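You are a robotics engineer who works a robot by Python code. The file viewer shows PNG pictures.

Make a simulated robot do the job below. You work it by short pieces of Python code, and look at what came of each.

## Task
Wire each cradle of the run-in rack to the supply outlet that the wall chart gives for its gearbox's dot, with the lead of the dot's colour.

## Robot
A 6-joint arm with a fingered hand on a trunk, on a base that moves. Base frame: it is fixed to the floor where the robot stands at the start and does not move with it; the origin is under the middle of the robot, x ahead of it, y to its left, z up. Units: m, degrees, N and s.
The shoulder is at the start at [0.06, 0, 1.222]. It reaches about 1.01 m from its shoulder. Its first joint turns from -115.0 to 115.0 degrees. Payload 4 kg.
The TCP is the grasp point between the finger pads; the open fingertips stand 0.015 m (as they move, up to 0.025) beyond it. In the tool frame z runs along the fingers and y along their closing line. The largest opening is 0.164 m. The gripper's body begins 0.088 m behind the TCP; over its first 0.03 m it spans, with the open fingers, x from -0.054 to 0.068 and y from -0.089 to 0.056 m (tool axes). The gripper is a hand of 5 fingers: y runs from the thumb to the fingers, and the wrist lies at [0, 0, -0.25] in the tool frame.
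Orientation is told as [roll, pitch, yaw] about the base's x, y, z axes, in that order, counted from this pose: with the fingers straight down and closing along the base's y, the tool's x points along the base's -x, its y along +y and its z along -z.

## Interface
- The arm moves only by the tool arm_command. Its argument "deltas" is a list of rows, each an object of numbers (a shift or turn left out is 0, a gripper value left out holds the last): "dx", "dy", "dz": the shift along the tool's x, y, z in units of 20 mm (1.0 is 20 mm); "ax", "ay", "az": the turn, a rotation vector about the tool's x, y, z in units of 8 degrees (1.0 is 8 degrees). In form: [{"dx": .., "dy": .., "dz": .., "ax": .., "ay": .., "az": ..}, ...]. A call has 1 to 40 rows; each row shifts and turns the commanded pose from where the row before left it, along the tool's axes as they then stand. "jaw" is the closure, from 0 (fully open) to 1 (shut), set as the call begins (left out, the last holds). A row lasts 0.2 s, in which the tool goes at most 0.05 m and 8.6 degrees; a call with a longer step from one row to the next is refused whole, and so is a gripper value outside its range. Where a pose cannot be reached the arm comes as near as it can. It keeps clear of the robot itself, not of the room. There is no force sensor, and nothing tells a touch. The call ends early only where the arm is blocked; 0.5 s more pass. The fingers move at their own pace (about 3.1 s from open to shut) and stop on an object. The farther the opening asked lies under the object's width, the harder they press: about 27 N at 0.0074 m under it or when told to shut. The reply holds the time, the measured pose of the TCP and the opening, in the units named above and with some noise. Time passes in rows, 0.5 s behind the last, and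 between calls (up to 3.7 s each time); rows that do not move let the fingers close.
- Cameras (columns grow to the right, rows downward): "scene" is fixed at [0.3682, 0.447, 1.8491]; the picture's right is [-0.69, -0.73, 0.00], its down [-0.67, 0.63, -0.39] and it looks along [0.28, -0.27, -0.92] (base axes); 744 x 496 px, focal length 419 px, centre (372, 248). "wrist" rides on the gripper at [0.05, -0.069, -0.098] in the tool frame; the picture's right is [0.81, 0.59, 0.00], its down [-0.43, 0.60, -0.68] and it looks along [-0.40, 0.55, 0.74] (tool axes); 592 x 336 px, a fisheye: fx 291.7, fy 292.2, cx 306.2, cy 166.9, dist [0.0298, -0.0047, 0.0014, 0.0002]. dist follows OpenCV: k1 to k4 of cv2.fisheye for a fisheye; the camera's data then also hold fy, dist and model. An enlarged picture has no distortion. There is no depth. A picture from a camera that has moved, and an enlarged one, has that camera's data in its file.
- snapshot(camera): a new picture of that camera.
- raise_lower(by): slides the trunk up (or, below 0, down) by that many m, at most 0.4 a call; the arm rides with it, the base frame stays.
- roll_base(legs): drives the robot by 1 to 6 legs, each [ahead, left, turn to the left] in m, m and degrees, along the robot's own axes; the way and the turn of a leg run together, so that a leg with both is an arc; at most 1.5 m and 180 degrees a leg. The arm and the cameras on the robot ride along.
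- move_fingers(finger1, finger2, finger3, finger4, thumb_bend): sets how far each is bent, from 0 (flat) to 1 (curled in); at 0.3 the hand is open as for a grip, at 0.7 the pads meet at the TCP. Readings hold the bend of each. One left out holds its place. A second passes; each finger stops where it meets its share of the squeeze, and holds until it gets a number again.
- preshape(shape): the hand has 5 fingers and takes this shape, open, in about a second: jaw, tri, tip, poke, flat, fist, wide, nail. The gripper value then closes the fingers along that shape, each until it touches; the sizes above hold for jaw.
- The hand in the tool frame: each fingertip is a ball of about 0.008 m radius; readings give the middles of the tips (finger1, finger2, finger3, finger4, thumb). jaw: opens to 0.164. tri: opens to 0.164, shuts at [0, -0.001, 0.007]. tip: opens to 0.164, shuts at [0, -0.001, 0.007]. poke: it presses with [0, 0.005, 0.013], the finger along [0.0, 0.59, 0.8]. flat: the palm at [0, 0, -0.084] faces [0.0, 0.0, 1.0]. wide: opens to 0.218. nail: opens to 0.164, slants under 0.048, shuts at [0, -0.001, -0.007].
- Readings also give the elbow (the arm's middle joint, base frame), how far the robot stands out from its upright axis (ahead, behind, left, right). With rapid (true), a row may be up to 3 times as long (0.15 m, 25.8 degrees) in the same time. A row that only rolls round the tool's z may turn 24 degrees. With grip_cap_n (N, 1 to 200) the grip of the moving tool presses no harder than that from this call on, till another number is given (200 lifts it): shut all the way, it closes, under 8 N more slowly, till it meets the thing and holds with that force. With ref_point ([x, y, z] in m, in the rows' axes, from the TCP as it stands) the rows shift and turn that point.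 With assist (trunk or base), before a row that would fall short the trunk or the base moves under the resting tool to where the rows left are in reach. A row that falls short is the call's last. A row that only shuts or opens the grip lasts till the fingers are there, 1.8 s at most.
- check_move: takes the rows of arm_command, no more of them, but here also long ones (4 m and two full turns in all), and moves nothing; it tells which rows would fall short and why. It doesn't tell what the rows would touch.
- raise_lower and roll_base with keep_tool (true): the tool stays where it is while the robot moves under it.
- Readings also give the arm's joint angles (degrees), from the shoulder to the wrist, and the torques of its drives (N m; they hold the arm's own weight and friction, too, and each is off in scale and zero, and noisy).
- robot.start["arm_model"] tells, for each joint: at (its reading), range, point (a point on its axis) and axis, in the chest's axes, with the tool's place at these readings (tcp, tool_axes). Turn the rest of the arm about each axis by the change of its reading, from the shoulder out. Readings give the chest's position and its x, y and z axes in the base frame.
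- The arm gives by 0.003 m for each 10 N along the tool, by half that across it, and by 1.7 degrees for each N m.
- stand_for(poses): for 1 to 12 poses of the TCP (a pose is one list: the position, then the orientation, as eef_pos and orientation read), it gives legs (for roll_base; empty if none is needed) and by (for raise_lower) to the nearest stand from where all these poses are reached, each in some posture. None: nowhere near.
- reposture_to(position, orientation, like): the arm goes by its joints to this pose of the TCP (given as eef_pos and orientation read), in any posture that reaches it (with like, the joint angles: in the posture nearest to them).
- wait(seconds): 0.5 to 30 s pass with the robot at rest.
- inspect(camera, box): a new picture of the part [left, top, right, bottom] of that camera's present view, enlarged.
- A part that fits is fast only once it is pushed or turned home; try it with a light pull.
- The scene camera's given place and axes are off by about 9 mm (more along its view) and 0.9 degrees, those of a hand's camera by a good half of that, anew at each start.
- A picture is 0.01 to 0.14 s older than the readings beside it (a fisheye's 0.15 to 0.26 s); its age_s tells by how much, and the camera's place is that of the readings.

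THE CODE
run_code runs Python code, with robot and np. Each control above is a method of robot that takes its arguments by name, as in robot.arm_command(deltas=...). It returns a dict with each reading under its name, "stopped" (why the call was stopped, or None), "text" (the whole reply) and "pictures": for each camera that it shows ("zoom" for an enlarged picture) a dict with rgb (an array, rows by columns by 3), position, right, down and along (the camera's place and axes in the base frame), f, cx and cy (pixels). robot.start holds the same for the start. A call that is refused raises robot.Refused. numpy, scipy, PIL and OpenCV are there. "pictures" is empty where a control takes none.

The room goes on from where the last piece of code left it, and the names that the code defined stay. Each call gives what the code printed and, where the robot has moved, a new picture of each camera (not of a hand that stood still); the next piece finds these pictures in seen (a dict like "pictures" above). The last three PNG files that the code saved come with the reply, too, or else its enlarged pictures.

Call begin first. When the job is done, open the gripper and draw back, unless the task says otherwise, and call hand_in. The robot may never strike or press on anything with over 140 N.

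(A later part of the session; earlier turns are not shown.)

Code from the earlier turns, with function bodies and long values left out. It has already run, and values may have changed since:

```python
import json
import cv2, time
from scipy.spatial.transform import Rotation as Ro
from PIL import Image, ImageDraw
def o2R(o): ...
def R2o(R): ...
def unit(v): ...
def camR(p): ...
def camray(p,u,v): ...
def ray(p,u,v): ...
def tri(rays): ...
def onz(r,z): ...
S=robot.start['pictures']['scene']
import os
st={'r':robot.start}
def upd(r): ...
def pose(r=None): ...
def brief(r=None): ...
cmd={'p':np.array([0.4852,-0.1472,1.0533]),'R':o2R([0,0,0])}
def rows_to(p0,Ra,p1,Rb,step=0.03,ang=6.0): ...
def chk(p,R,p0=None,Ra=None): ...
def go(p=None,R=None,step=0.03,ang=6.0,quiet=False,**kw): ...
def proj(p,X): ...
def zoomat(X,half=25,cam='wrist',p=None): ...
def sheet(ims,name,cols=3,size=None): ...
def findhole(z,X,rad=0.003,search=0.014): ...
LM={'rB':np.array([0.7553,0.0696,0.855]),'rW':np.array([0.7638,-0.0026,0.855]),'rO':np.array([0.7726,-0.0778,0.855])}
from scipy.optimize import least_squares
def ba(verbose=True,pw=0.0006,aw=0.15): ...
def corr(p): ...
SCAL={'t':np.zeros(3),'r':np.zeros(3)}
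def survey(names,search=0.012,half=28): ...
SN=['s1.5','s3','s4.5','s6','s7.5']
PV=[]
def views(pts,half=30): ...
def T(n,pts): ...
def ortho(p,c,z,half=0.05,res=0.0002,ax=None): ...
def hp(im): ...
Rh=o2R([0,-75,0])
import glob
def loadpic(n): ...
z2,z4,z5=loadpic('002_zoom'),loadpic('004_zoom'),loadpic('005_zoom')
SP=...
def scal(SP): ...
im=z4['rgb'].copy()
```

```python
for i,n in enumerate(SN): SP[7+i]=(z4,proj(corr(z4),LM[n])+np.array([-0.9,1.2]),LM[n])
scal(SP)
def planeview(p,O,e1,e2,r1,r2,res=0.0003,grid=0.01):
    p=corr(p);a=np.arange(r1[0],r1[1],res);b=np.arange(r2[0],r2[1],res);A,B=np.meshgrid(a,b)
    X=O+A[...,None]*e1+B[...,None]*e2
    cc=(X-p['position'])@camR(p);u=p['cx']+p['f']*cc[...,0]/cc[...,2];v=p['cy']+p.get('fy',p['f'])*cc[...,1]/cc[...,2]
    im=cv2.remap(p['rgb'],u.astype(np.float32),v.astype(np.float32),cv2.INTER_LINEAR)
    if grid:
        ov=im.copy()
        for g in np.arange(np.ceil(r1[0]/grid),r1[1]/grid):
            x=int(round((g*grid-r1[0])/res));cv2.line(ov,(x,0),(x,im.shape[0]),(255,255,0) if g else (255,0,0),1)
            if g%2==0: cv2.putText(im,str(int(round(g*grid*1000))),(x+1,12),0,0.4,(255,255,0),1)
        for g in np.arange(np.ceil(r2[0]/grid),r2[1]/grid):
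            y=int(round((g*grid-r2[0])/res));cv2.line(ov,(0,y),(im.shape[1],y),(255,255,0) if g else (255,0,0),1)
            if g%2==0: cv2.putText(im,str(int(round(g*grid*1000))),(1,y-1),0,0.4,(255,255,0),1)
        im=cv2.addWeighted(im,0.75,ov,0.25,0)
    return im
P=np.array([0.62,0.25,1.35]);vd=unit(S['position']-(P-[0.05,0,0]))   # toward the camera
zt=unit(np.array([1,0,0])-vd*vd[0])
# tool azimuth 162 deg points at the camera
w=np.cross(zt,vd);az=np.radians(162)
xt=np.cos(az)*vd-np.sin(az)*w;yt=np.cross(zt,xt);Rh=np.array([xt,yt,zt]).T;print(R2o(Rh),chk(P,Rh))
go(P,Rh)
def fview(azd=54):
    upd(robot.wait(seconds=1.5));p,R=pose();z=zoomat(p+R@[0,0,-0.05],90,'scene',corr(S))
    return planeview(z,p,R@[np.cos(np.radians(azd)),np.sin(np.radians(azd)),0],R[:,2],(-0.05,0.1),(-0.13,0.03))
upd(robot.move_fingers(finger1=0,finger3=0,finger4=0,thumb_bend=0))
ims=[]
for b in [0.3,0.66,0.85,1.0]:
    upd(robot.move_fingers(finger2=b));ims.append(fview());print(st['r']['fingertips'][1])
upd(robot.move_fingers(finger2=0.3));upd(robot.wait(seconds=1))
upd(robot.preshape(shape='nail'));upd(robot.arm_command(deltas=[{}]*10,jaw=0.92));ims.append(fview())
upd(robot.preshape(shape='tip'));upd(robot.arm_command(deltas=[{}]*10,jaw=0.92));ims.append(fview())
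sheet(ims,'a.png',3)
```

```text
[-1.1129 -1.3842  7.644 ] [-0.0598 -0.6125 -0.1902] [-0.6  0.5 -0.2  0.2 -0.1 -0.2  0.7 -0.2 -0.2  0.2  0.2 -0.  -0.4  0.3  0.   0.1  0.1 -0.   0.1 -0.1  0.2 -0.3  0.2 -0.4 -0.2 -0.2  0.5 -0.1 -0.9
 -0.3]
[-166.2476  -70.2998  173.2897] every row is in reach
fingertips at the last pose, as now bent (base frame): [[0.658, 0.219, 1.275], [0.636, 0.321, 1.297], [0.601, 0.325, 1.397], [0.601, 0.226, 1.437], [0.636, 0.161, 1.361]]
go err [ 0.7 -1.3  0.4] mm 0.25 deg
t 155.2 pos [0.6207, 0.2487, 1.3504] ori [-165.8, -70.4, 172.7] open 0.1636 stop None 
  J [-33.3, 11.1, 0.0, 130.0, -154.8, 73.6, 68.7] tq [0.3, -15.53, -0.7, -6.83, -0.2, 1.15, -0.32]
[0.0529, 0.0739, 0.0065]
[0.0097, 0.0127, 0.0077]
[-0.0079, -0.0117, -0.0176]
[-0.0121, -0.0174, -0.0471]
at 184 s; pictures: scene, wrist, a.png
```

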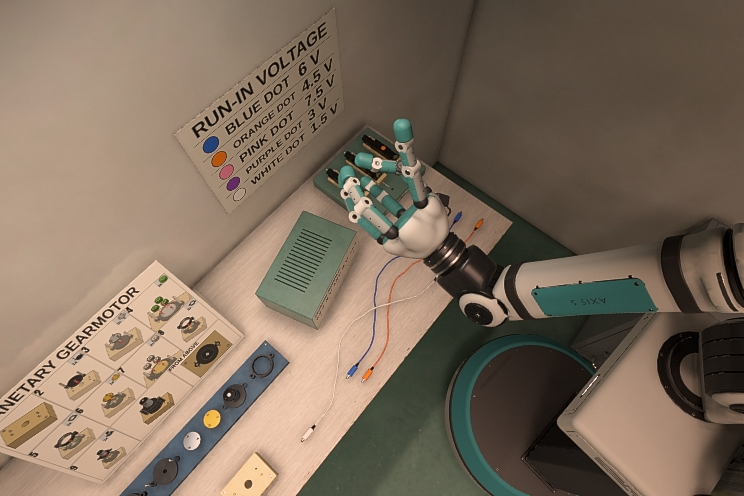

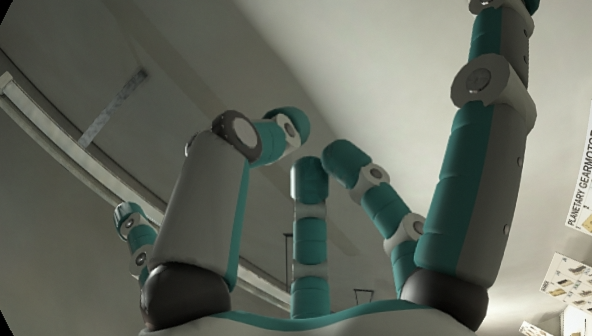

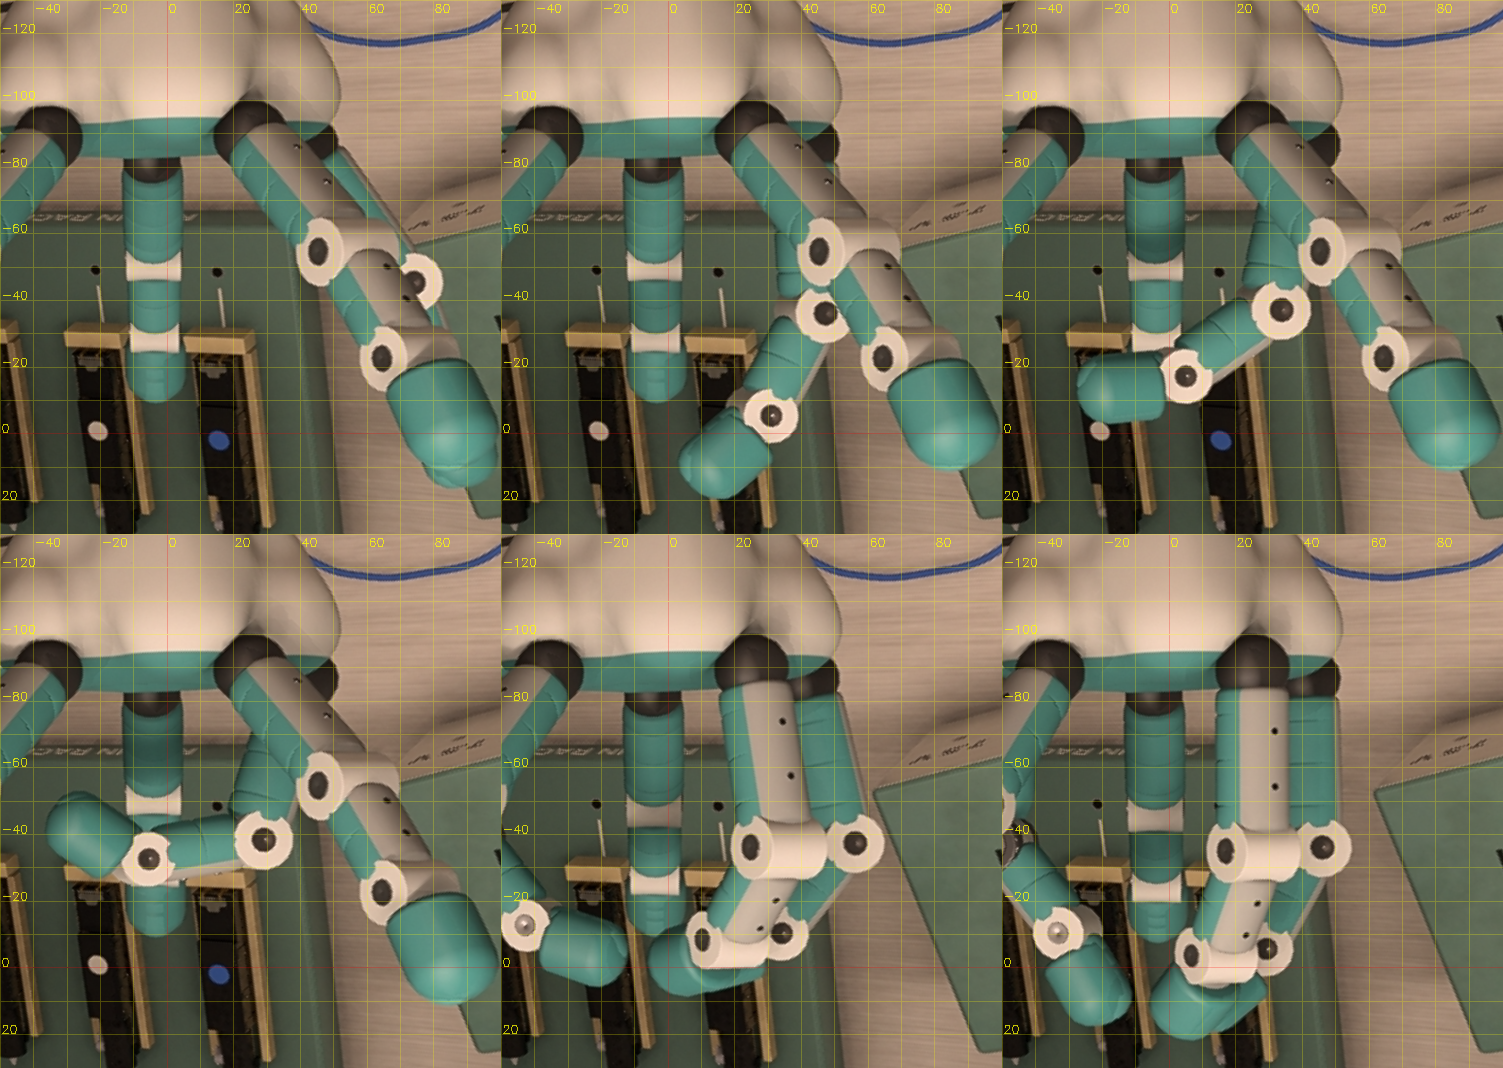

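```python
from scipy.spatial import ConvexHull
from scipy.ndimage import map_coordinates
DIM=dict(w=0.013,L=0.026,pr=0.00275,pl=0.0095,tr=0.0014,tl=0.002,b1=0.0042,b2=0.003,bl=0.010)
def ring(x,r,n,ph=0):
    t=np.arange(n)*2*np.pi/n+ph;return np.c_[np.full(n,x),r*np.cos(t),r*np.sin(t)]
def parts(D=None):
    D=D or DIM;rc=D['w']/2/np.cos(np.pi/8)
    return [np.r_[ring(0,rc,8,np.pi/8),ring(-D['L']+0.0006,rc,8,np.pi/8),ring(-D['L'],rc-0.0006,8,np.pi/8)],
            np.r_[ring(0,D['pr'],20),ring(D['pl']-D['tl'],D['pr'],20),ring(D['pl'],D['tr'],20)],
            np.r_[ring(-D['L'],D['b1'],20),ring(-D['L']-D['bl'],D['b2'],20)]]
def projN(p,X):
    c=(X-p['position'])@camR(p);return np.c_[p['cx']+p['f']*c[:,0]/c[:,2],p['cy']+p.get('fy',p['f'])*c[:,1]/c[:,2]]
def segdist(O,X,A,B):
    ts=np.linspace(0,1,12);Q=A+ts[:,None]*(B-A);d=X-O;L=np.linalg.norm(d,axis=1);d=d/L[:,None]
    s=np.clip((Q-O)@d.T,0,L[None,:]);return np.linalg.norm(Q[:,None,:]-(O+s[...,None]*d[None]),axis=2).min(0)
def samples(p,t,R,caps=(),D=None,sp=0.0007):
    ps=parts(D);out=[];hs=[ConvexHull(v).equations for v in ps];ol=R.T@(p['position']-t)
    for k,v in enumerate(ps):
        uv=projN(p,t+v@R.T);h=ConvexHull(uv).vertices
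        for i,j in zip(h,np.roll(h,-1)):
            L=np.linalg.norm(v[i]-v[j]);e=uv[j]-uv[i]
            if np.linalg.norm(e)<1: continue
            nrm=np.array([e[1],-e[0]])/np.linalg.norm(e);n=max(1,int(L/sp))
            for s in (np.arange(n)+.5)/n:
                x=v[i]*(1-s)+v[j]*s;d=unit(ol-x);q=x+np.arange(0.0004,0.04,0.0005)[:,None]*d
                if any(((q@hs[m][:,:3].T+hs[m][:,3]).max(1)<0).any() for m in range(3) if m!=k): continue
                if k==2 and x[0]<-(D or DIM)['L']-(D or DIM)['bl']+1e-5 and False: continue
                out.append((k,i,j,s,nrm,x))
    if len(caps) and out:
        X=t+np.array([o[5] for o in out])@R.T;ok=np.ones(len(out),bool)
        for A,B,r in caps: ok&=segdist(p['position'],X,A,B)>r
        out=[o for o,k in zip(out,ok) if k]
    return out
def edgefind(p,uv,nrm,rng):
    if 'lab' not in p: p['lab']=cv2.GaussianBlur(cv2.cvtColor(p['rgb'],cv2.COLOR_RGB2LAB).astype(np.float32),(0,0),1.0)
    ss=np.arange(-rng-1,rng+1.01,0.5);tn=np.c_[-nrm[:,1],nrm[:,0]];pr=0
    for o in(-1.5,0,1.5):
        q=uv[:,None,:]+ss[None,:,None]*nrm[:,None,:]+o*tn[:,None,:]
        pr=pr+np.stack([map_coordinates(p['lab'][...,c],[q[...,1],q[...,0]],order=1,mode='nearest') for c in range(3)],-1)/3
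    g=np.linalg.norm((pr[:,4:]-pr[:,:-4])*[0.7,1.5,1.5],axis=2);s2=ss[2:-2]
    gw=g*np.exp(-0.5*(s2/(rng*0.9))**2);i=gw.argmax(1);return s2[i],g[np.arange(len(i)),i]
def fitplug(pics,t,R,caps=None,rngs=(0.003,0.002,0.001,0.0007,0.0005),prior=None,fitdim=(),off=None):
    pics=[corr(p) for p in pics];caps=caps or [()]*len(pics);t=np.array(t,float);R=R.copy()
    for rg in rngs:
        data=[]
        for p,cp in zip(pics,caps):
            sm=samples(p,t,R,cp)
            if not sm: continue
            X=t+np.array([o[5] for o in sm])@R.T;uv=projN(p,X);nr=np.array([o[4] for o in sm]);sc=p['f']/((t-p['position'])@camR(p)[:,2])
            s,g=edgefind(p,uv,nr,max(2.5,rg*sc));H,Wd=p['rgb'].shape[:2];ins=(uv[:,0]>3)&(uv[:,0]<Wd-3)&(uv[:,1]>3)&(uv[:,1]<H-3)
            data.append((p,sm,uv+s[:,None]*nr,nr,np.clip(g/12,0,1)*ins,sc))
        def res(x):
            D=dict(DIM)
            for k,n in enumerate(fitdim): D[n]=DIM[n]+x[6+k]
            ps=parts(D);R2=R@Ro.from_rotvec(x[3:6]).as_matrix();t2=t+x[:3];out=[]
            for p,sm,tg,nr,w,sc in data:
                Xl=np.array([ps[k][i]*(1-s)+ps[k][j]*s for k,i,j,s,_,_ in sm])
                out.append(w*((projN(p,t2+Xl@R2.T)-tg)*nr).sum(1)/sc/max(0.00012,rg/6))
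            out.append(x[:3]/0.003);out.append(x[3:6]/0.15);out.append(x[6:]/0.001)
            if prior: out.append(prior(t2,R2))
            return np.concatenate(out)
        s=least_squares(res,np.zeros(6+len(fitdim)),loss='cauchy',x_scale=np.r_[[1e-3]*3,[.05]*3,[1e-3]*len(fitdim)]);x=s.x
        t=t+x[:3];R=R@Ro.from_rotvec(x[3:6]).as_matrix()
        for k,n in enumerate(fitdim): DIM[n]+=x[6+k]
    return t,R
def drawplug(p,t,R,caps=(),half=0.032,size=500,marks=()):
    p=corr(p);c=projN(p,(t-0.012*R[:,0])[None])[0];sc=p['f']/((t-p['position'])@camR(p)[:,2]);k=size/(2*half*sc)
    M=np.array([[k,0,size/2-k*c[0]],[0,k,size/2-k*c[1]]]);im=cv2.warpAffine(p['rgb'],M,(size,size),flags=cv2.INTER_CUBIC)
    sm=samples(p,t,R,caps)
    if sm:
        for u in projN(p,t+np.array([o[5] for o in sm])@R.T): cv2.circle(im,tuple(int(round(a)) for a in M@np.r_[u,1]),1,(0,255,0),-1)
    for X in marks: cv2.drawMarker(im,tuple(int(round(a)) for a in M@np.r_[projN(p,np.array(X)[None])[0],1]),(255,0,0),0,9,1)
    return im
def frameAB(A,B):
    A=unit(A);B=unit(np.array(B,float)-A*(A@B));return np.array([A,B,np.cross(A,B)]).T
A=unit(np.array([0.5526,-0.1315,0.8056])-[0.545,-0.0861,0.8056]);R=frameAB(A,[0,0,1]);t=np.array([0.5526,-0.1315,0.8056])-0.0095*A
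pics=[PV[i]['o1'] for i in range(3)]
t,R=fitplug(pics,t,R,fitdim=list(DIM));print(t,R,{k:round(v*1000,2) for k,v in DIM.items()})
ims=[drawplug(p,t,R) for p in pics];TO=(t,R)
A=unit(np.array([0.6083,-0.105,0.8056])-[0.5985,-0.0603,0.8056]);R=frameAB(A,[0,0,1]);t=np.array([0.6083,-0.105,0.8056])-0.0095*A
pics=[PV[i]['b1'] for i in range(3)]
t,R=fitplug(pics,t,R);print(t,R);ims+=[drawplug(p,t,R) for p in pics];TB=(t,R)
sheet(ims,'a.png',3)
sheet([planeview(z2,LM['rW'],np.array([0,-1.,0]),np.array([-1.,0,0]),(-0.13,0.13),(-0.1,0.06),0.0003)],'b.png')
```

```text
[ 0.5512 -0.1221  0.8053] [[ 0.1659 -0.4046 -0.8993]
 [-0.9861 -0.071  -0.15  ]
 [-0.0031  0.9117 -0.4108]] {'w': np.float64(12.1), 'L': np.float64(26.22), 'pr': np.float64(2.67), 'pl': np.float64(8.61), 'tr': np.float64(2.15), 'tl': np.float64(0.91), 'b1': np.float64(3.92), 'b2': np.float64(2.84), 'bl': np.float64(9.58)}
[ 0.6065 -0.0961  0.8048] [[ 0.2038 -0.0355 -0.9784]
 [-0.979   0.002  -0.204 ]
 [ 0.0092  0.9994 -0.0343]]
at 184 s; pictures: a.png, b.png
```

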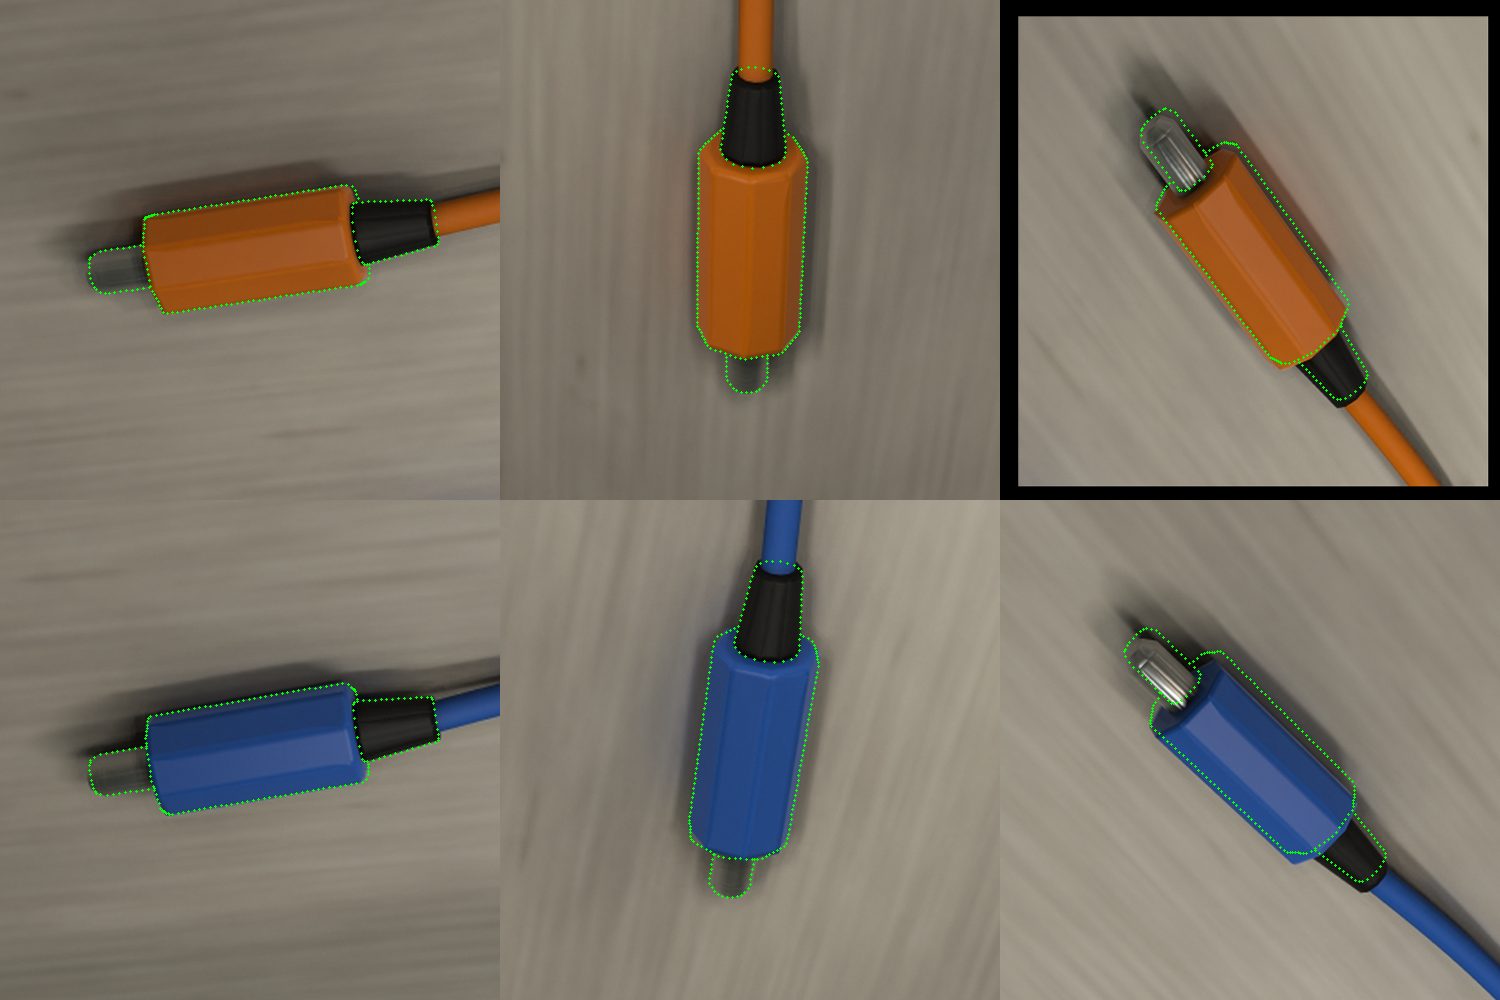

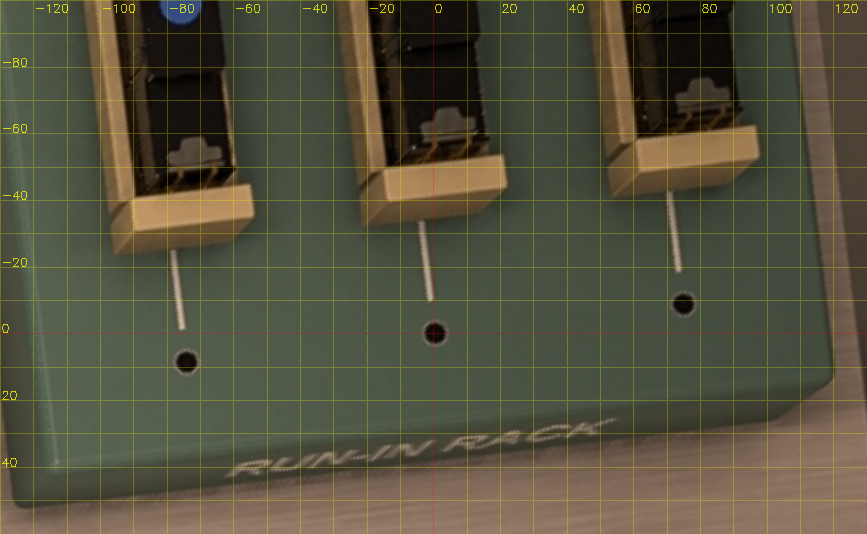

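```python
DIM.update(w=0.012,L=0.026,pr=0.0027,pl=0.009,tr=0.0016,tl=0.0018,b1=0.0039,b2=0.0028,bl=0.0098)
def tmap(p=None,name='map.png',z=0.802):
    p=p or robot.inspect(camera='scene',box=[250,120,560,470])['pictures']['zoom']
    im=planeview(p,np.array([0,0,z]),np.array([0,-1.,0]),np.array([-1.,0,0]),(-0.68,0.22),(-0.92,-0.36),0.00075,0.05)
    Image.fromarray(im).save(name)
tmap(S)
```

```text
at 184 s; pictures: map.png
```

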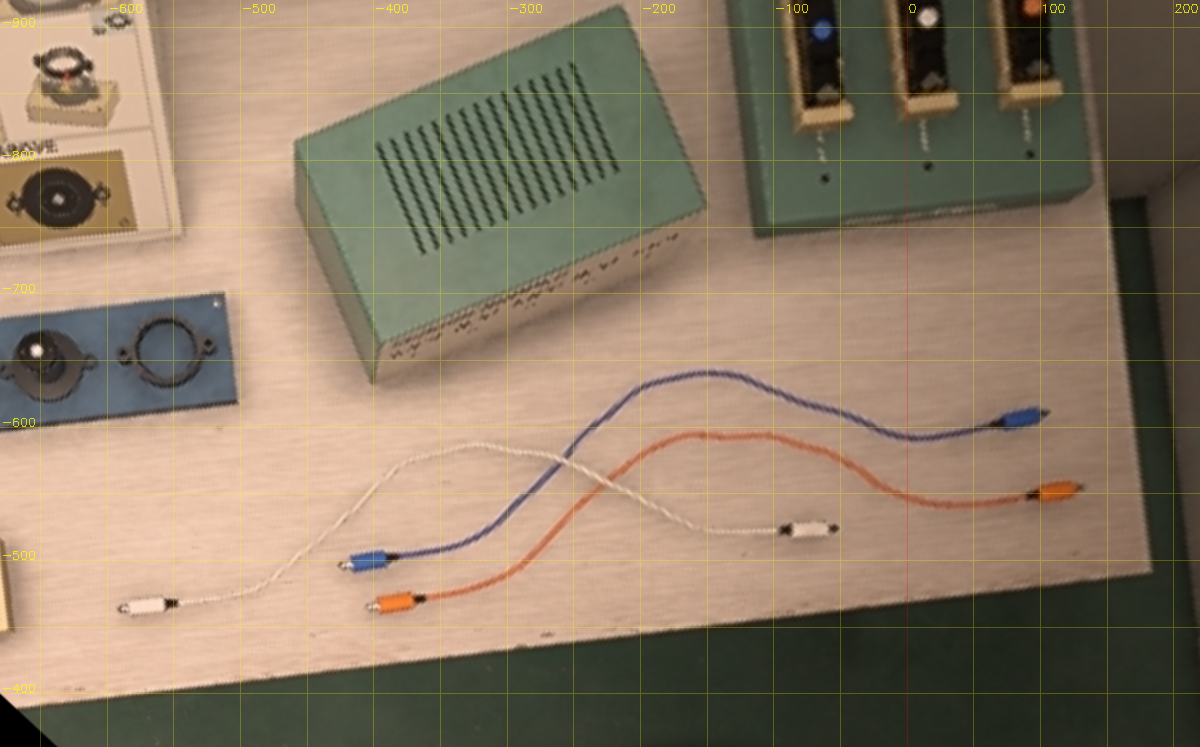

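```python
TH=np.radians(50)
Yl=np.array([np.cos(np.radians(-54)),np.sin(np.radians(-54)),0]);Zl=np.array([0,0,1.]);Xl=np.array([0.809,0.5878,0])
aT=np.cos(TH)*Yl+np.sin(TH)*Zl;bT=np.sin(TH)*Yl-np.cos(TH)*Zl;FT=frameAB(aT,bT);G=-0.0046*Yl+0.007*Zl
UP=np.array([0,0,1.])
def handpose(Gw,A,B):
    R=frameAB(A,B)@FT.T;return np.array(Gw)-R@G,R
def sync(): cmd['p'],cmd['R']=pose()
def mv(p=None,R=None,quiet=True,**kw):
    sync();return go(p,R,quiet=quiet,**kw)
def perr(p,R):
    pm,Rm=pose();return (pm-p),np.degrees(Ro.from_matrix(Rm@R.T).as_rotvec())
def fine(p,R,tol=0.0005,atol=0.3,n=4,**kw):
    for i in range(n):
        r=mv(p,R,**kw)
        if r['stopped']: break
        upd(robot.wait(seconds=0.5));e,a=perr(p,R)
        if np.linalg.norm(e)<tol and np.linalg.norm(a)<atol: break
    e,a=perr(p,R);print('fine',i,np.round(e*1000,1),np.round(a,2),'J',st['r']['joint angles'])
def ck(p,R):
    sync();return chk(p,R).split('fingertips')[0].strip()
def fing(w=1.0,**k):
    upd(robot.move_fingers(**k))
    if w: upd(robot.wait(seconds=w))
def tips():
    T=np.array(st['r']['fingertips']);print('bend',st['r']['bend'],'f2',np.round(1000*(T[1]-G)@FT,1),'f4',np.round(1000*(T[3]-G)@FT,1))
upd(robot.preshape(shape='jaw'))
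fing(finger3=1.0,finger1=0,thumb_bend=0,w=2);fing(finger2=0.6,finger4=0.6,w=2);tips()
mv([0.58,0.05,1.12],o2R([0,-15,0]),quiet=False)
t,Rp=TB;A=unit(Rp[:,0]*[1,1,0]);Gw=t-0.015*A;Gw[2]=0.808
p,R=handpose(Gw+[0,0,0.08],A,UP);print(R2o(R),ck(p,R))
```

```text
bend [0.02, 0.6, 1.0, 0.6, 0.0] f2 [-3.2 -3.5 27.7] f4 [ -2.3  -2.6 -26.8]
go err [-0.1 -1.  -0.6] mm 0.44 deg
t 195.1 pos [0.5799, 0.049, 1.1194] ori [0.1, -15.0, 0.4] open 0.1233 stop None 
  J [-6.0, 10.7, 0.0, 114.4, -2.0, 40.0, -83.1] tq [0.31, -16.68, -0.78, -7.5, -0.05, -0.37, -0.2]
[-43.9543  26.761   36.7942] every row is in reach
at 195 s; pictures: scene, wrist
```

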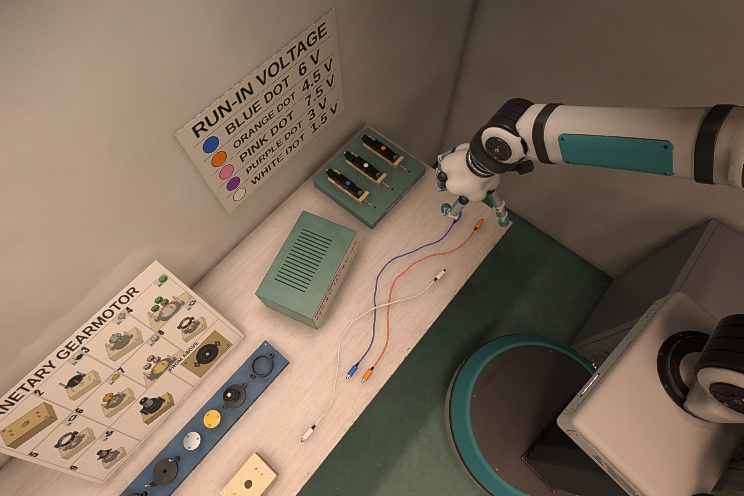

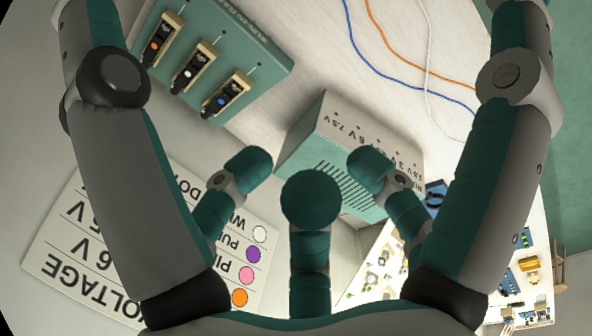

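```python
fine(p,R)
p,R=handpose(Gw+[0,0,0.025],A,UP);fine(p,R)
def wz(box=(250,85,370,205)): return robot.inspect(camera='wrist',box=list(box))['pictures']['zoom']
def sz(X,half=30): return zoomat(X,half,'scene',corr(S))
def drawtips(z,rad=0.008):
    z=corr(z);im=z['rgb'].copy();p,R=pose()
    for tp in st['r']['fingertips']:
        X=p+R@tp;u=projN(z,X[None])[0];d=(X-z['position'])@camR(z)[:,2]
        if d>0.01 and abs(u).max()<3000: cv2.circle(im,tuple(int(a) for a in u),int(rad*z['f']/d),(255,255,0),1);cv2.drawMarker(im,tuple(int(a) for a in u),(255,255,0),0,8,1)
    return im
z=wz((220,50,400,230));zs=sz(Gw,40)
t2,R2=fitplug([z],*TB,prior=lambda t,R:np.array([(t[2]-0.805)/0.0002,R[2,0]/0.005]));print(t2,R2[:,0],TB[0])
sheet([drawtips(z),drawtips(zs),drawplug(z,t2,R2)],'a.png')
```

```text
fine 3 [-0.1  0.3  0.8] [-0.5   0.3   0.02] J [-12.2, 52.7, 0.0, 101.8, -70.0, 55.0, -67.9]
fine 3 [ 0.1 -1.7  0.5] [-0.01 -0.21 -0.03] J [-12.0, 60.2, 0.0, 97.8, -72.6, 53.4, -63.4]
[ 0.6077 -0.0967  0.8054] [ 0.2117 -0.9773  0.003 ] [ 0.6065 -0.0961  0.8048]
at 207 s; pictures: scene, wrist
```

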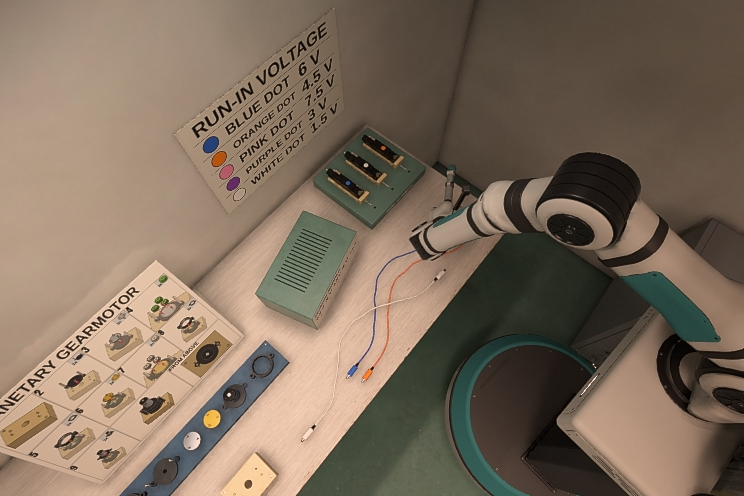

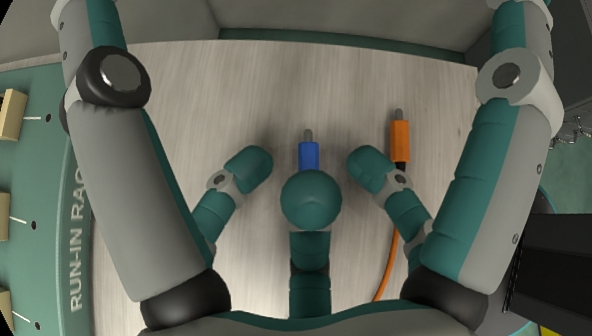

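View /workdir/runs/start0/a.png

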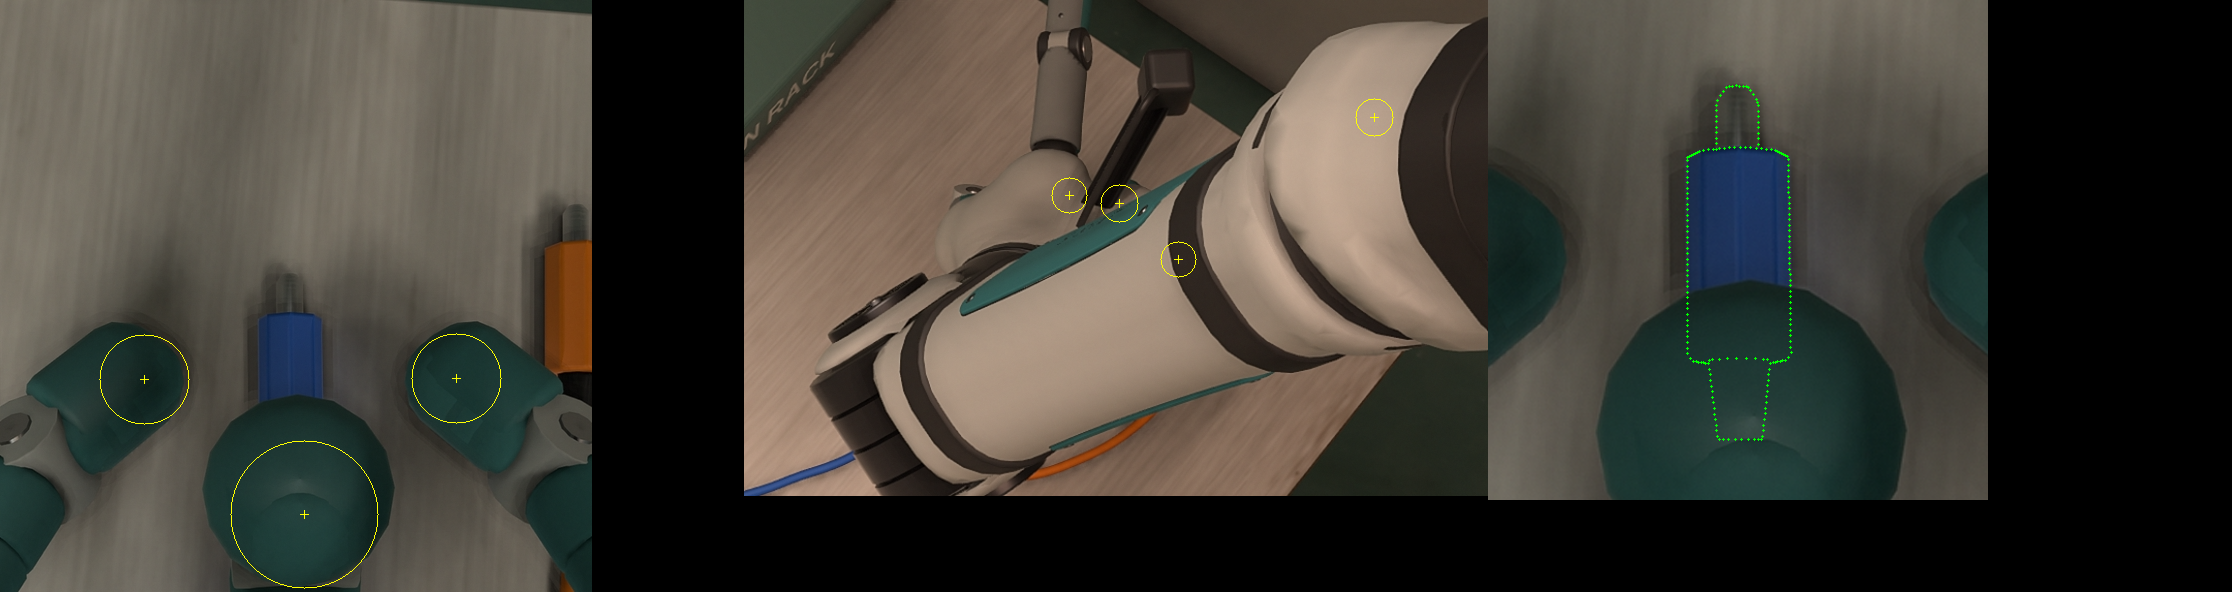

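```python
def rel(dw,n=1,rot=None,settle=True,**kw):
    p,R=pose();d=R.T@np.array(dw,float)/0.02/n;a=np.zeros(3) if rot is None else R.T@np.array(rot,float)/8/n
    r=upd(robot.arm_command(deltas=[dict(dx=float(d[0]),dy=float(d[1]),dz=float(d[2]),ax=float(a[0]),ay=float(a[1]),az=float(a[2]))]*n,**kw))
    if r['stopped']: print('STOPPED',r['text'])
    elif settle: upd(robot.wait(seconds=0.5))
    return r
p0,Rr=pose()
for d in [(0,0,0),(0,0,0),(0,1,0),(0,1,0),(0,1,0),(0,1,0),(0,-1,0),(0,-1,0),(0,-1,0),(1,0,0),(1,0,0),(1,0,0),(-1,0,0),(-1,0,0),(-1,0,0),(0,0,1),(0,0,1),(0,0,1),(0,0,-1),(0,0,-1),(0,0,-1)]:
    rel(np.array(d)*0.001);z=wz((270,100,350,180))
    t3,R3=fitplug([z],t2,R2,rngs=(0.002,0.001,0.0005),prior=lambda t,R:np.array([(t[2]-0.805)/0.00002,R[2,0]/0.005]))
    e,a=perr(p0,Rr);print(d,np.round(e*1000,1),np.round(a,2),'plug seen at',np.round((t3-t2)*1000,2),st['r']['joint angles'])
```

```text
(0, 0, 0) [0. 0. 0.] [-0.06  0.08  0.  ] plug seen at [ 0.07 -0.09 -0.4 ] [-12.0, 60.2, 0.0, 97.8, -72.6, 53.4, -63.4]
(0, 0, 0) [-0.1  0.   0. ] [-0.06  0.08  0.  ] plug seen at [ 0.1  -0.09 -0.4 ] [-12.0, 60.2, 0.0, 97.8, -72.6, 53.4, -63.4]
(0, 1, 0) [-0.3  2.1 -0.4] [0. 0. 0.] plug seen at [-1.51  0.7  -0.4 ] [-12.1, 60.1, 0.0, 97.9, -72.5, 53.4, -63.4]
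(0, 1, 0) [-0.1  2.7  0.1] [-0.06  0.08  0.  ] plug seen at [-1.31  0.91 -0.4 ] [-12.2, 60.2, 0.0, 97.9, -72.5, 53.5, -63.3]
(0, 1, 0) [-1.4  3.5  1.1] [-0.06  0.08  0.  ] plug seen at [ 0.48  0.67 -0.4 ] [-12.3, 60.2, 0.0, 97.9, -72.4, 53.5, -63.3]
(0, 1, 0) [-0.1  5.  -0.2] [-0.06  0.08  0.  ] plug seen at [-1.7   0.68 -0.4 ] [-12.5, 60.2, 0.0, 97.8, -72.2, 53.6, -63.4]
(0, -1, 0) [-0.5  4.1 -0.6] [-0.06  0.08  0.  ] plug seen at [-1.11  0.57 -0.4 ] [-12.3, 60.1, 0.0, 97.8, -72.3, 53.5, -63.4]
(0, -1, 0) [-0.9  3.5 -0.4] [-0.06  0.08  0.  ] plug seen at [-0.43  0.1  -0.4 ] [-12.3, 60.1, 0.0, 97.9, -72.4, 53.5, -63.4]
(0, -1, 0) [-1.   2.1 -0.2] [0. 0. 0.] plug seen at [-2.19  0.08 -0.4 ] [-12.1, 60.1, 0.0, 98.0, -72.5, 53.5, -63.4]
(1, 0, 0) [-1.   2.1 -0.2] [0. 0. 0.] plug seen at [-1.67  0.24 -0.4 ] [-12.1, 60.1, 0.0, 98.0, -72.5, 53.5, -63.4]
(1, 0, 0) [ 2.3  1.8 -1.3] [0. 0. 0.] plug seen at [-0.67 -0.14 -0.4 ] [-12.1, 60.3, 0.0, 97.6, -72.4, 53.5, -63.6]
(1, 0, 0) [ 2.3  1.7 -0.6] [-0.06  0.08  0.  ] plug seen at [-1.6   0.94 -0.4 ] [-12.0, 60.3, 0.0, 97.4, -72.4, 53.5, -63.7]
(-1, 0, 0) [ 2.3  1.7 -0.5] [0. 0. 0.] plug seen at [-1.6   0.94 -0.4 ] [-12.0, 60.3, 0.0, 97.4, -72.4, 53.5, -63.7]
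(-1, 0, 0) [ 1.2  2.9 -0.6] [0. 0. 0.] plug seen at [-1.24  0.61 -0.4 ] [-12.1, 60.2, 0.0, 97.7, -72.4, 53.5, -63.6]
(-1, 0, 0) [0.7 2.2 0.5] [-0.06  0.08  0.  ] plug seen at [-1.39  1.18 -0.4 ] [-12.1, 60.1, 0.0, 97.9, -72.5, 53.5, -63.4]
(0, 0, 1) [0.7 2.2 0.5] [-0.06  0.08  0.  ] plug seen at [-1.39  1.2  -0.4 ] [-12.1, 60.1, 0.0, 97.9, -72.5, 53.5, -63.4]
(0, 0, 1) [0.4 2.5 2.2] [-0.06  0.08  0.  ] plug seen at [-1.21 -0.62 -0.4 ] [-12.1, 59.8, 0.0, 98.2, -72.5, 53.5, -63.5]
(0, 0, 1) [-0.7  1.6  2.7] [-0.06  0.08  0.  ] plug seen at [-1.13  0.22 -0.4 ] [-12.1, 59.7, 0.0, 98.2, -72.4, 53.5, -63.6]
(0, 0, -1) [-1.1  1.3  1.3] [-0.06  0.08  0.  ] plug seen at [-1.59  0.66 -0.4 ] [-12.1, 59.8, 0.0, 98.1, -72.4, 53.5, -63.5]
(0, 0, -1) [1.5 2.  3. ] [0. 0. 0.] plug seen at [-0.89  1.79 -0.4 ] [-12.1, 60.0, 0.0, 98.0, -72.4, 53.5, -63.5]
(0, 0, -1) [ 0.1  2.4 -0.8] [0. 0. 0.] plug seen at [-0.68  1.54 -0.4 ] [-12.1, 60.1, 0.0, 97.8, -72.4, 53.5, -63.5]
at 226 s; pictures: scene, wrist, 332_zoom.png, 335_zoom.png, 338_zoom.png
```

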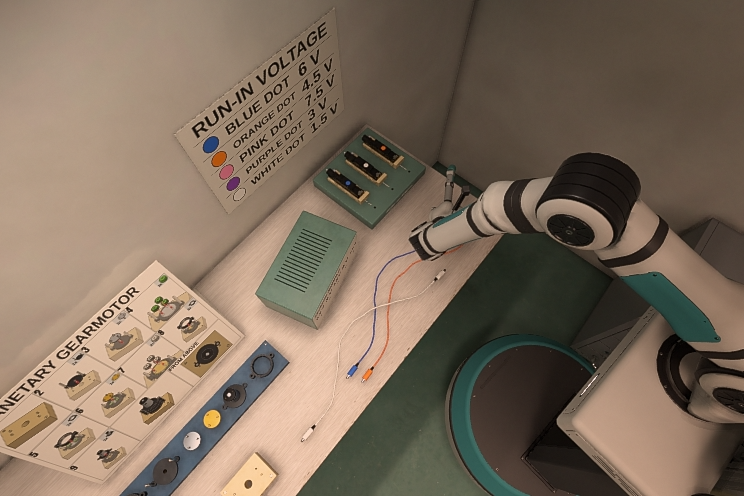

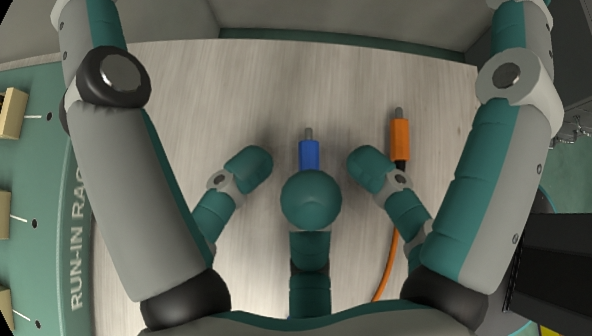

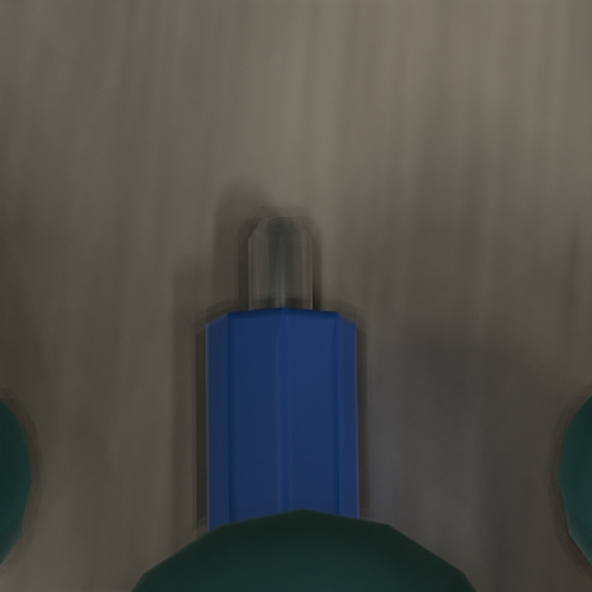

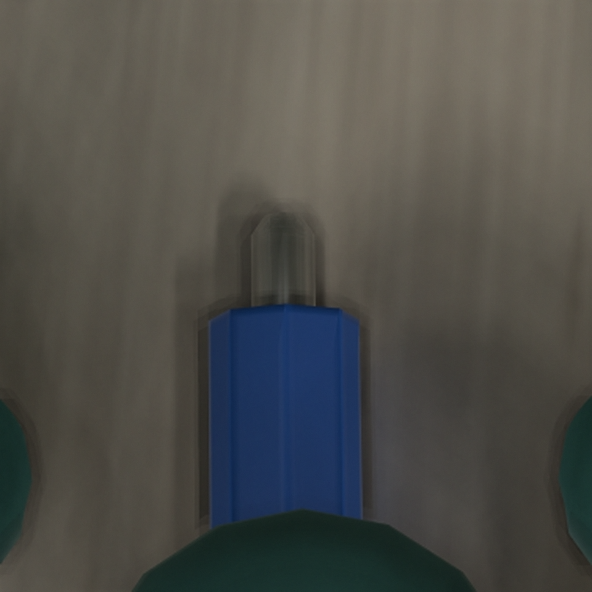

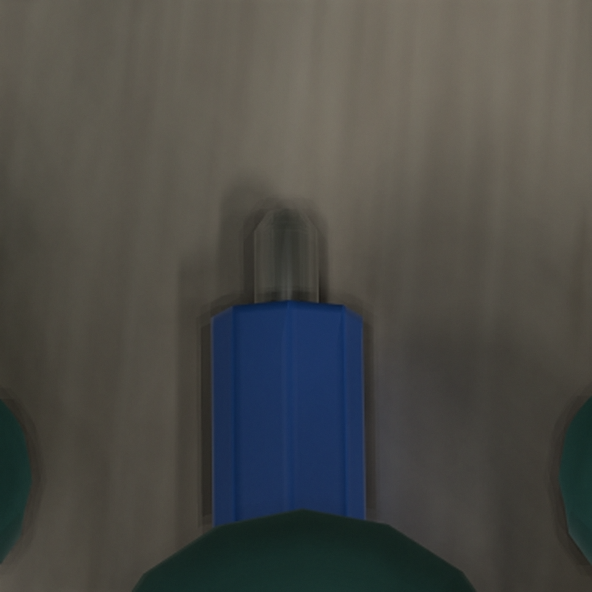

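```python
NS=[0]
def show(ims,cols=3,size=None):
    NS[0]+=1;sheet(ims,f's{NS[0]}.png',cols,size)
TB=(np.array([0.6066,-0.0961,0.8052]),R2)
fing(finger2=0.64,finger4=0.64);tips()
A=unit(R2[:,0]*[1,1,0]);Gw=TB[0]-0.015*A
def gz():
    p,R=pose();return p+R@G
p,R=handpose(np.r_[Gw[:2],0.817],A,UP);mv(p,R);upd(robot.wait(seconds=0.5))
for i in range(11):
    print(np.round(gz(),4),st['r']['joint torques'],end=' ');tips()
    if i==0: tq0=st['r']['joint torques'][1]
    if st['r']['joint torques'][1]-tq0>2.0: break
    rel([0,0,-0.001])
z=wz();show([drawtips(z)])
```

```text
bend [0.02, 0.64, 1.0, 0.64, 0.0] f2 [-1.7 -1.5 20. ] f4 [ -1.6  -1.9 -19.8]
[ 0.6033 -0.0825  0.8172] [0.82, -25.14, -1.1, -2.93, -0.31, 0.97, -0.24] bend [0.02, 0.64, 1.0, 0.64, 0.0] f2 [-1.7 -1.5 20. ] f4 [ -1.6  -1.9 -19.8]
[ 0.6028 -0.082   0.8161] [0.77, -24.85, -0.98, -3.09, -0.3, 0.95, -0.2] bend [0.02, 0.64, 1.0, 0.64, 0.0] f2 [-1.7 -1.5 20. ] f4 [ -1.6  -1.9 -19.8]
[ 0.6019 -0.0821  0.816 ] [0.49, -24.21, -1.05, -3.3, -0.31, 0.95, -0.21] bend [0.02, 0.64, 1.0, 0.64, 0.0] f2 [-1.7 -1.5 20. ] f4 [ -1.6  -1.9 -19.8]
[ 0.6036 -0.0835  0.8145] [0.72, -25.0, -0.63, -3.29, -0.27, 0.96, -0.2] bend [0.02, 0.64, 1.0, 0.64, 0.0] f2 [-1.7 -1.5 20. ] f4 [ -1.6  -1.9 -19.8]
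[ 0.6036 -0.0835  0.8146] [0.45, -24.82, -0.9, -3.28, -0.33, 0.93, -0.19] bend [0.02, 0.64, 1.0, 0.64, 0.0] f2 [-1.7 -1.5 20. ] f4 [ -1.6  -1.9 -19.8]
[ 0.6026 -0.0817  0.8134] [0.43, -24.5, -0.5, -3.24, -0.34, 0.97, -0.2] bend [0.02, 0.64, 1.0, 0.64, 0.0] f2 [-1.7 -1.5 20. ] f4 [ -1.6  -1.9 -19.8]
[ 0.6034 -0.0818  0.8131] [0.8, -24.84, -1.22, -3.27, -0.37, 0.98, -0.24] bend [0.02, 0.64, 1.0, 0.64, 0.0] f2 [-1.7 -1.5 20. ] f4 [ -1.6  -1.9 -19.8]
[ 0.603  -0.0827  0.8099] [0.67, -24.34, -0.95, -2.82, -0.31, 0.92, -0.19] bend [0.02, 0.64, 1.0, 0.64, 0.0] f2 [-1.7 -1.1 19.3] f4 [ -1.6  -1.9 -19.8]
[ 0.6029 -0.0812  0.8098] [0.6, -23.74, -0.82, -2.76, -0.21, 0.71, -0.16] bend [0.02, 0.64, 1.0, 0.64, 0.0] f2 [-1.7 -1.1 19.3] f4 [ -1.    0.  -19.3]
[ 0.603  -0.081   0.8097] [0.57, -22.89, -0.78, -3.27, -0.22, 0.33, -0.23] bend [0.02, 0.64, 1.0, 0.65, 0.0] f2 [-0.6 -1.  19. ] f4 [ -0.5  -1.  -18.4]
at 238 s; pictures: scene, wrist, s1.png
```

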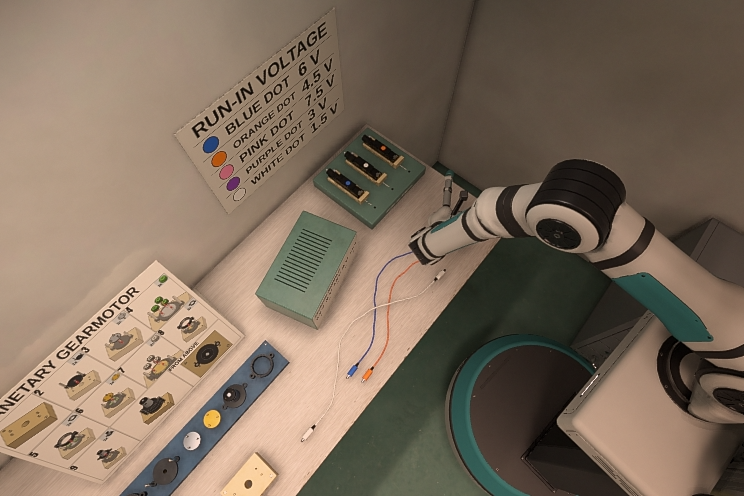

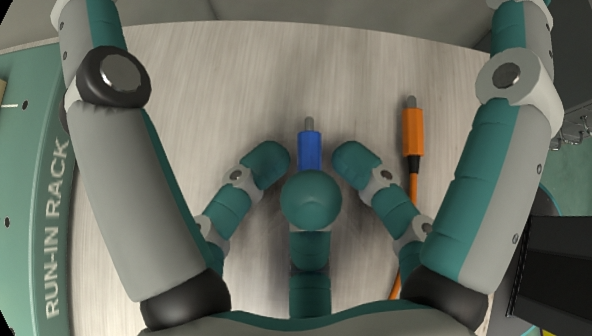

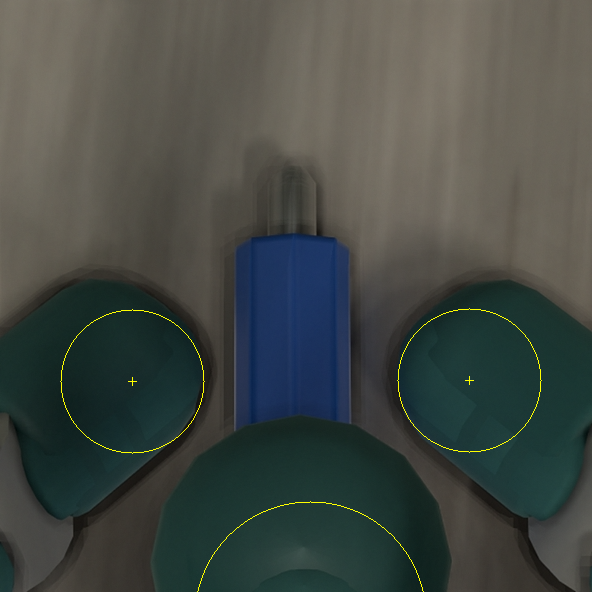

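```python
def stat(s=''): print(s,np.round(gz(),4),st['r']['joint torques'],end=' ');tips()
fing(finger2=0.655,finger4=0.655);stat()
rel([0,0,-0.0008]);stat()
fing(finger2=0.70,finger4=0.70);stat();z1=wz()
rel([0,0,0.008],4);stat();z2_=wz()
rel([0,0,0.02],4);stat();z3=wz()
show([drawtips(z1),drawtips(z2_),drawtips(z3)])
```

```text
[ 0.6031 -0.0815  0.8083] [0.49, -23.08, -1.01, -2.31, 0.01, 0.53, -0.19] bend [0.02, 0.66, 1.0, 0.68, 0.0] f2 [-2.8  0.5 16.5] f4 [ -0.9   0.3 -11.9]
 [ 0.6033 -0.0814  0.8082] [0.28, -23.19, -0.85, -2.63, -0.02, 0.33, -0.19] bend [0.02, 0.66, 1.0, 0.68, 0.0] f2 [-2.8  0.5 16.5] f4 [ -0.9   0.3 -11.9]
 [ 0.6036 -0.082   0.8087] [-0.74, -22.1, -1.22, -1.81, 0.05, -0.37, -0.26] bend [0.02, 0.7, 1.0, 0.66, 0.0] f2 [-0.9  0.7  8.4] f4 [  0.9  -0.2 -14.9]
 [ 0.6026 -0.0804  0.8155] [0.38, -23.61, -0.7, -2.99, -0.2, 0.68, -0.21] bend [0.02, 0.71, 1.0, 0.64, 0.0] f2 [0.2 1.2 6.9] f4 [ -2.   -6.  -13.6]
 [ 0.6031 -0.0822  0.8363] [0.76, -24.36, -0.71, -3.56, -0.34, 0.96, -0.21] bend [0.02, 0.71, 1.0, 0.64, 0.0] f2 [-0.2  1.1  5.9] f4 [ -4.1  -9.3 -12.8]
at 246 s; pictures: scene, wrist, s2.png
```

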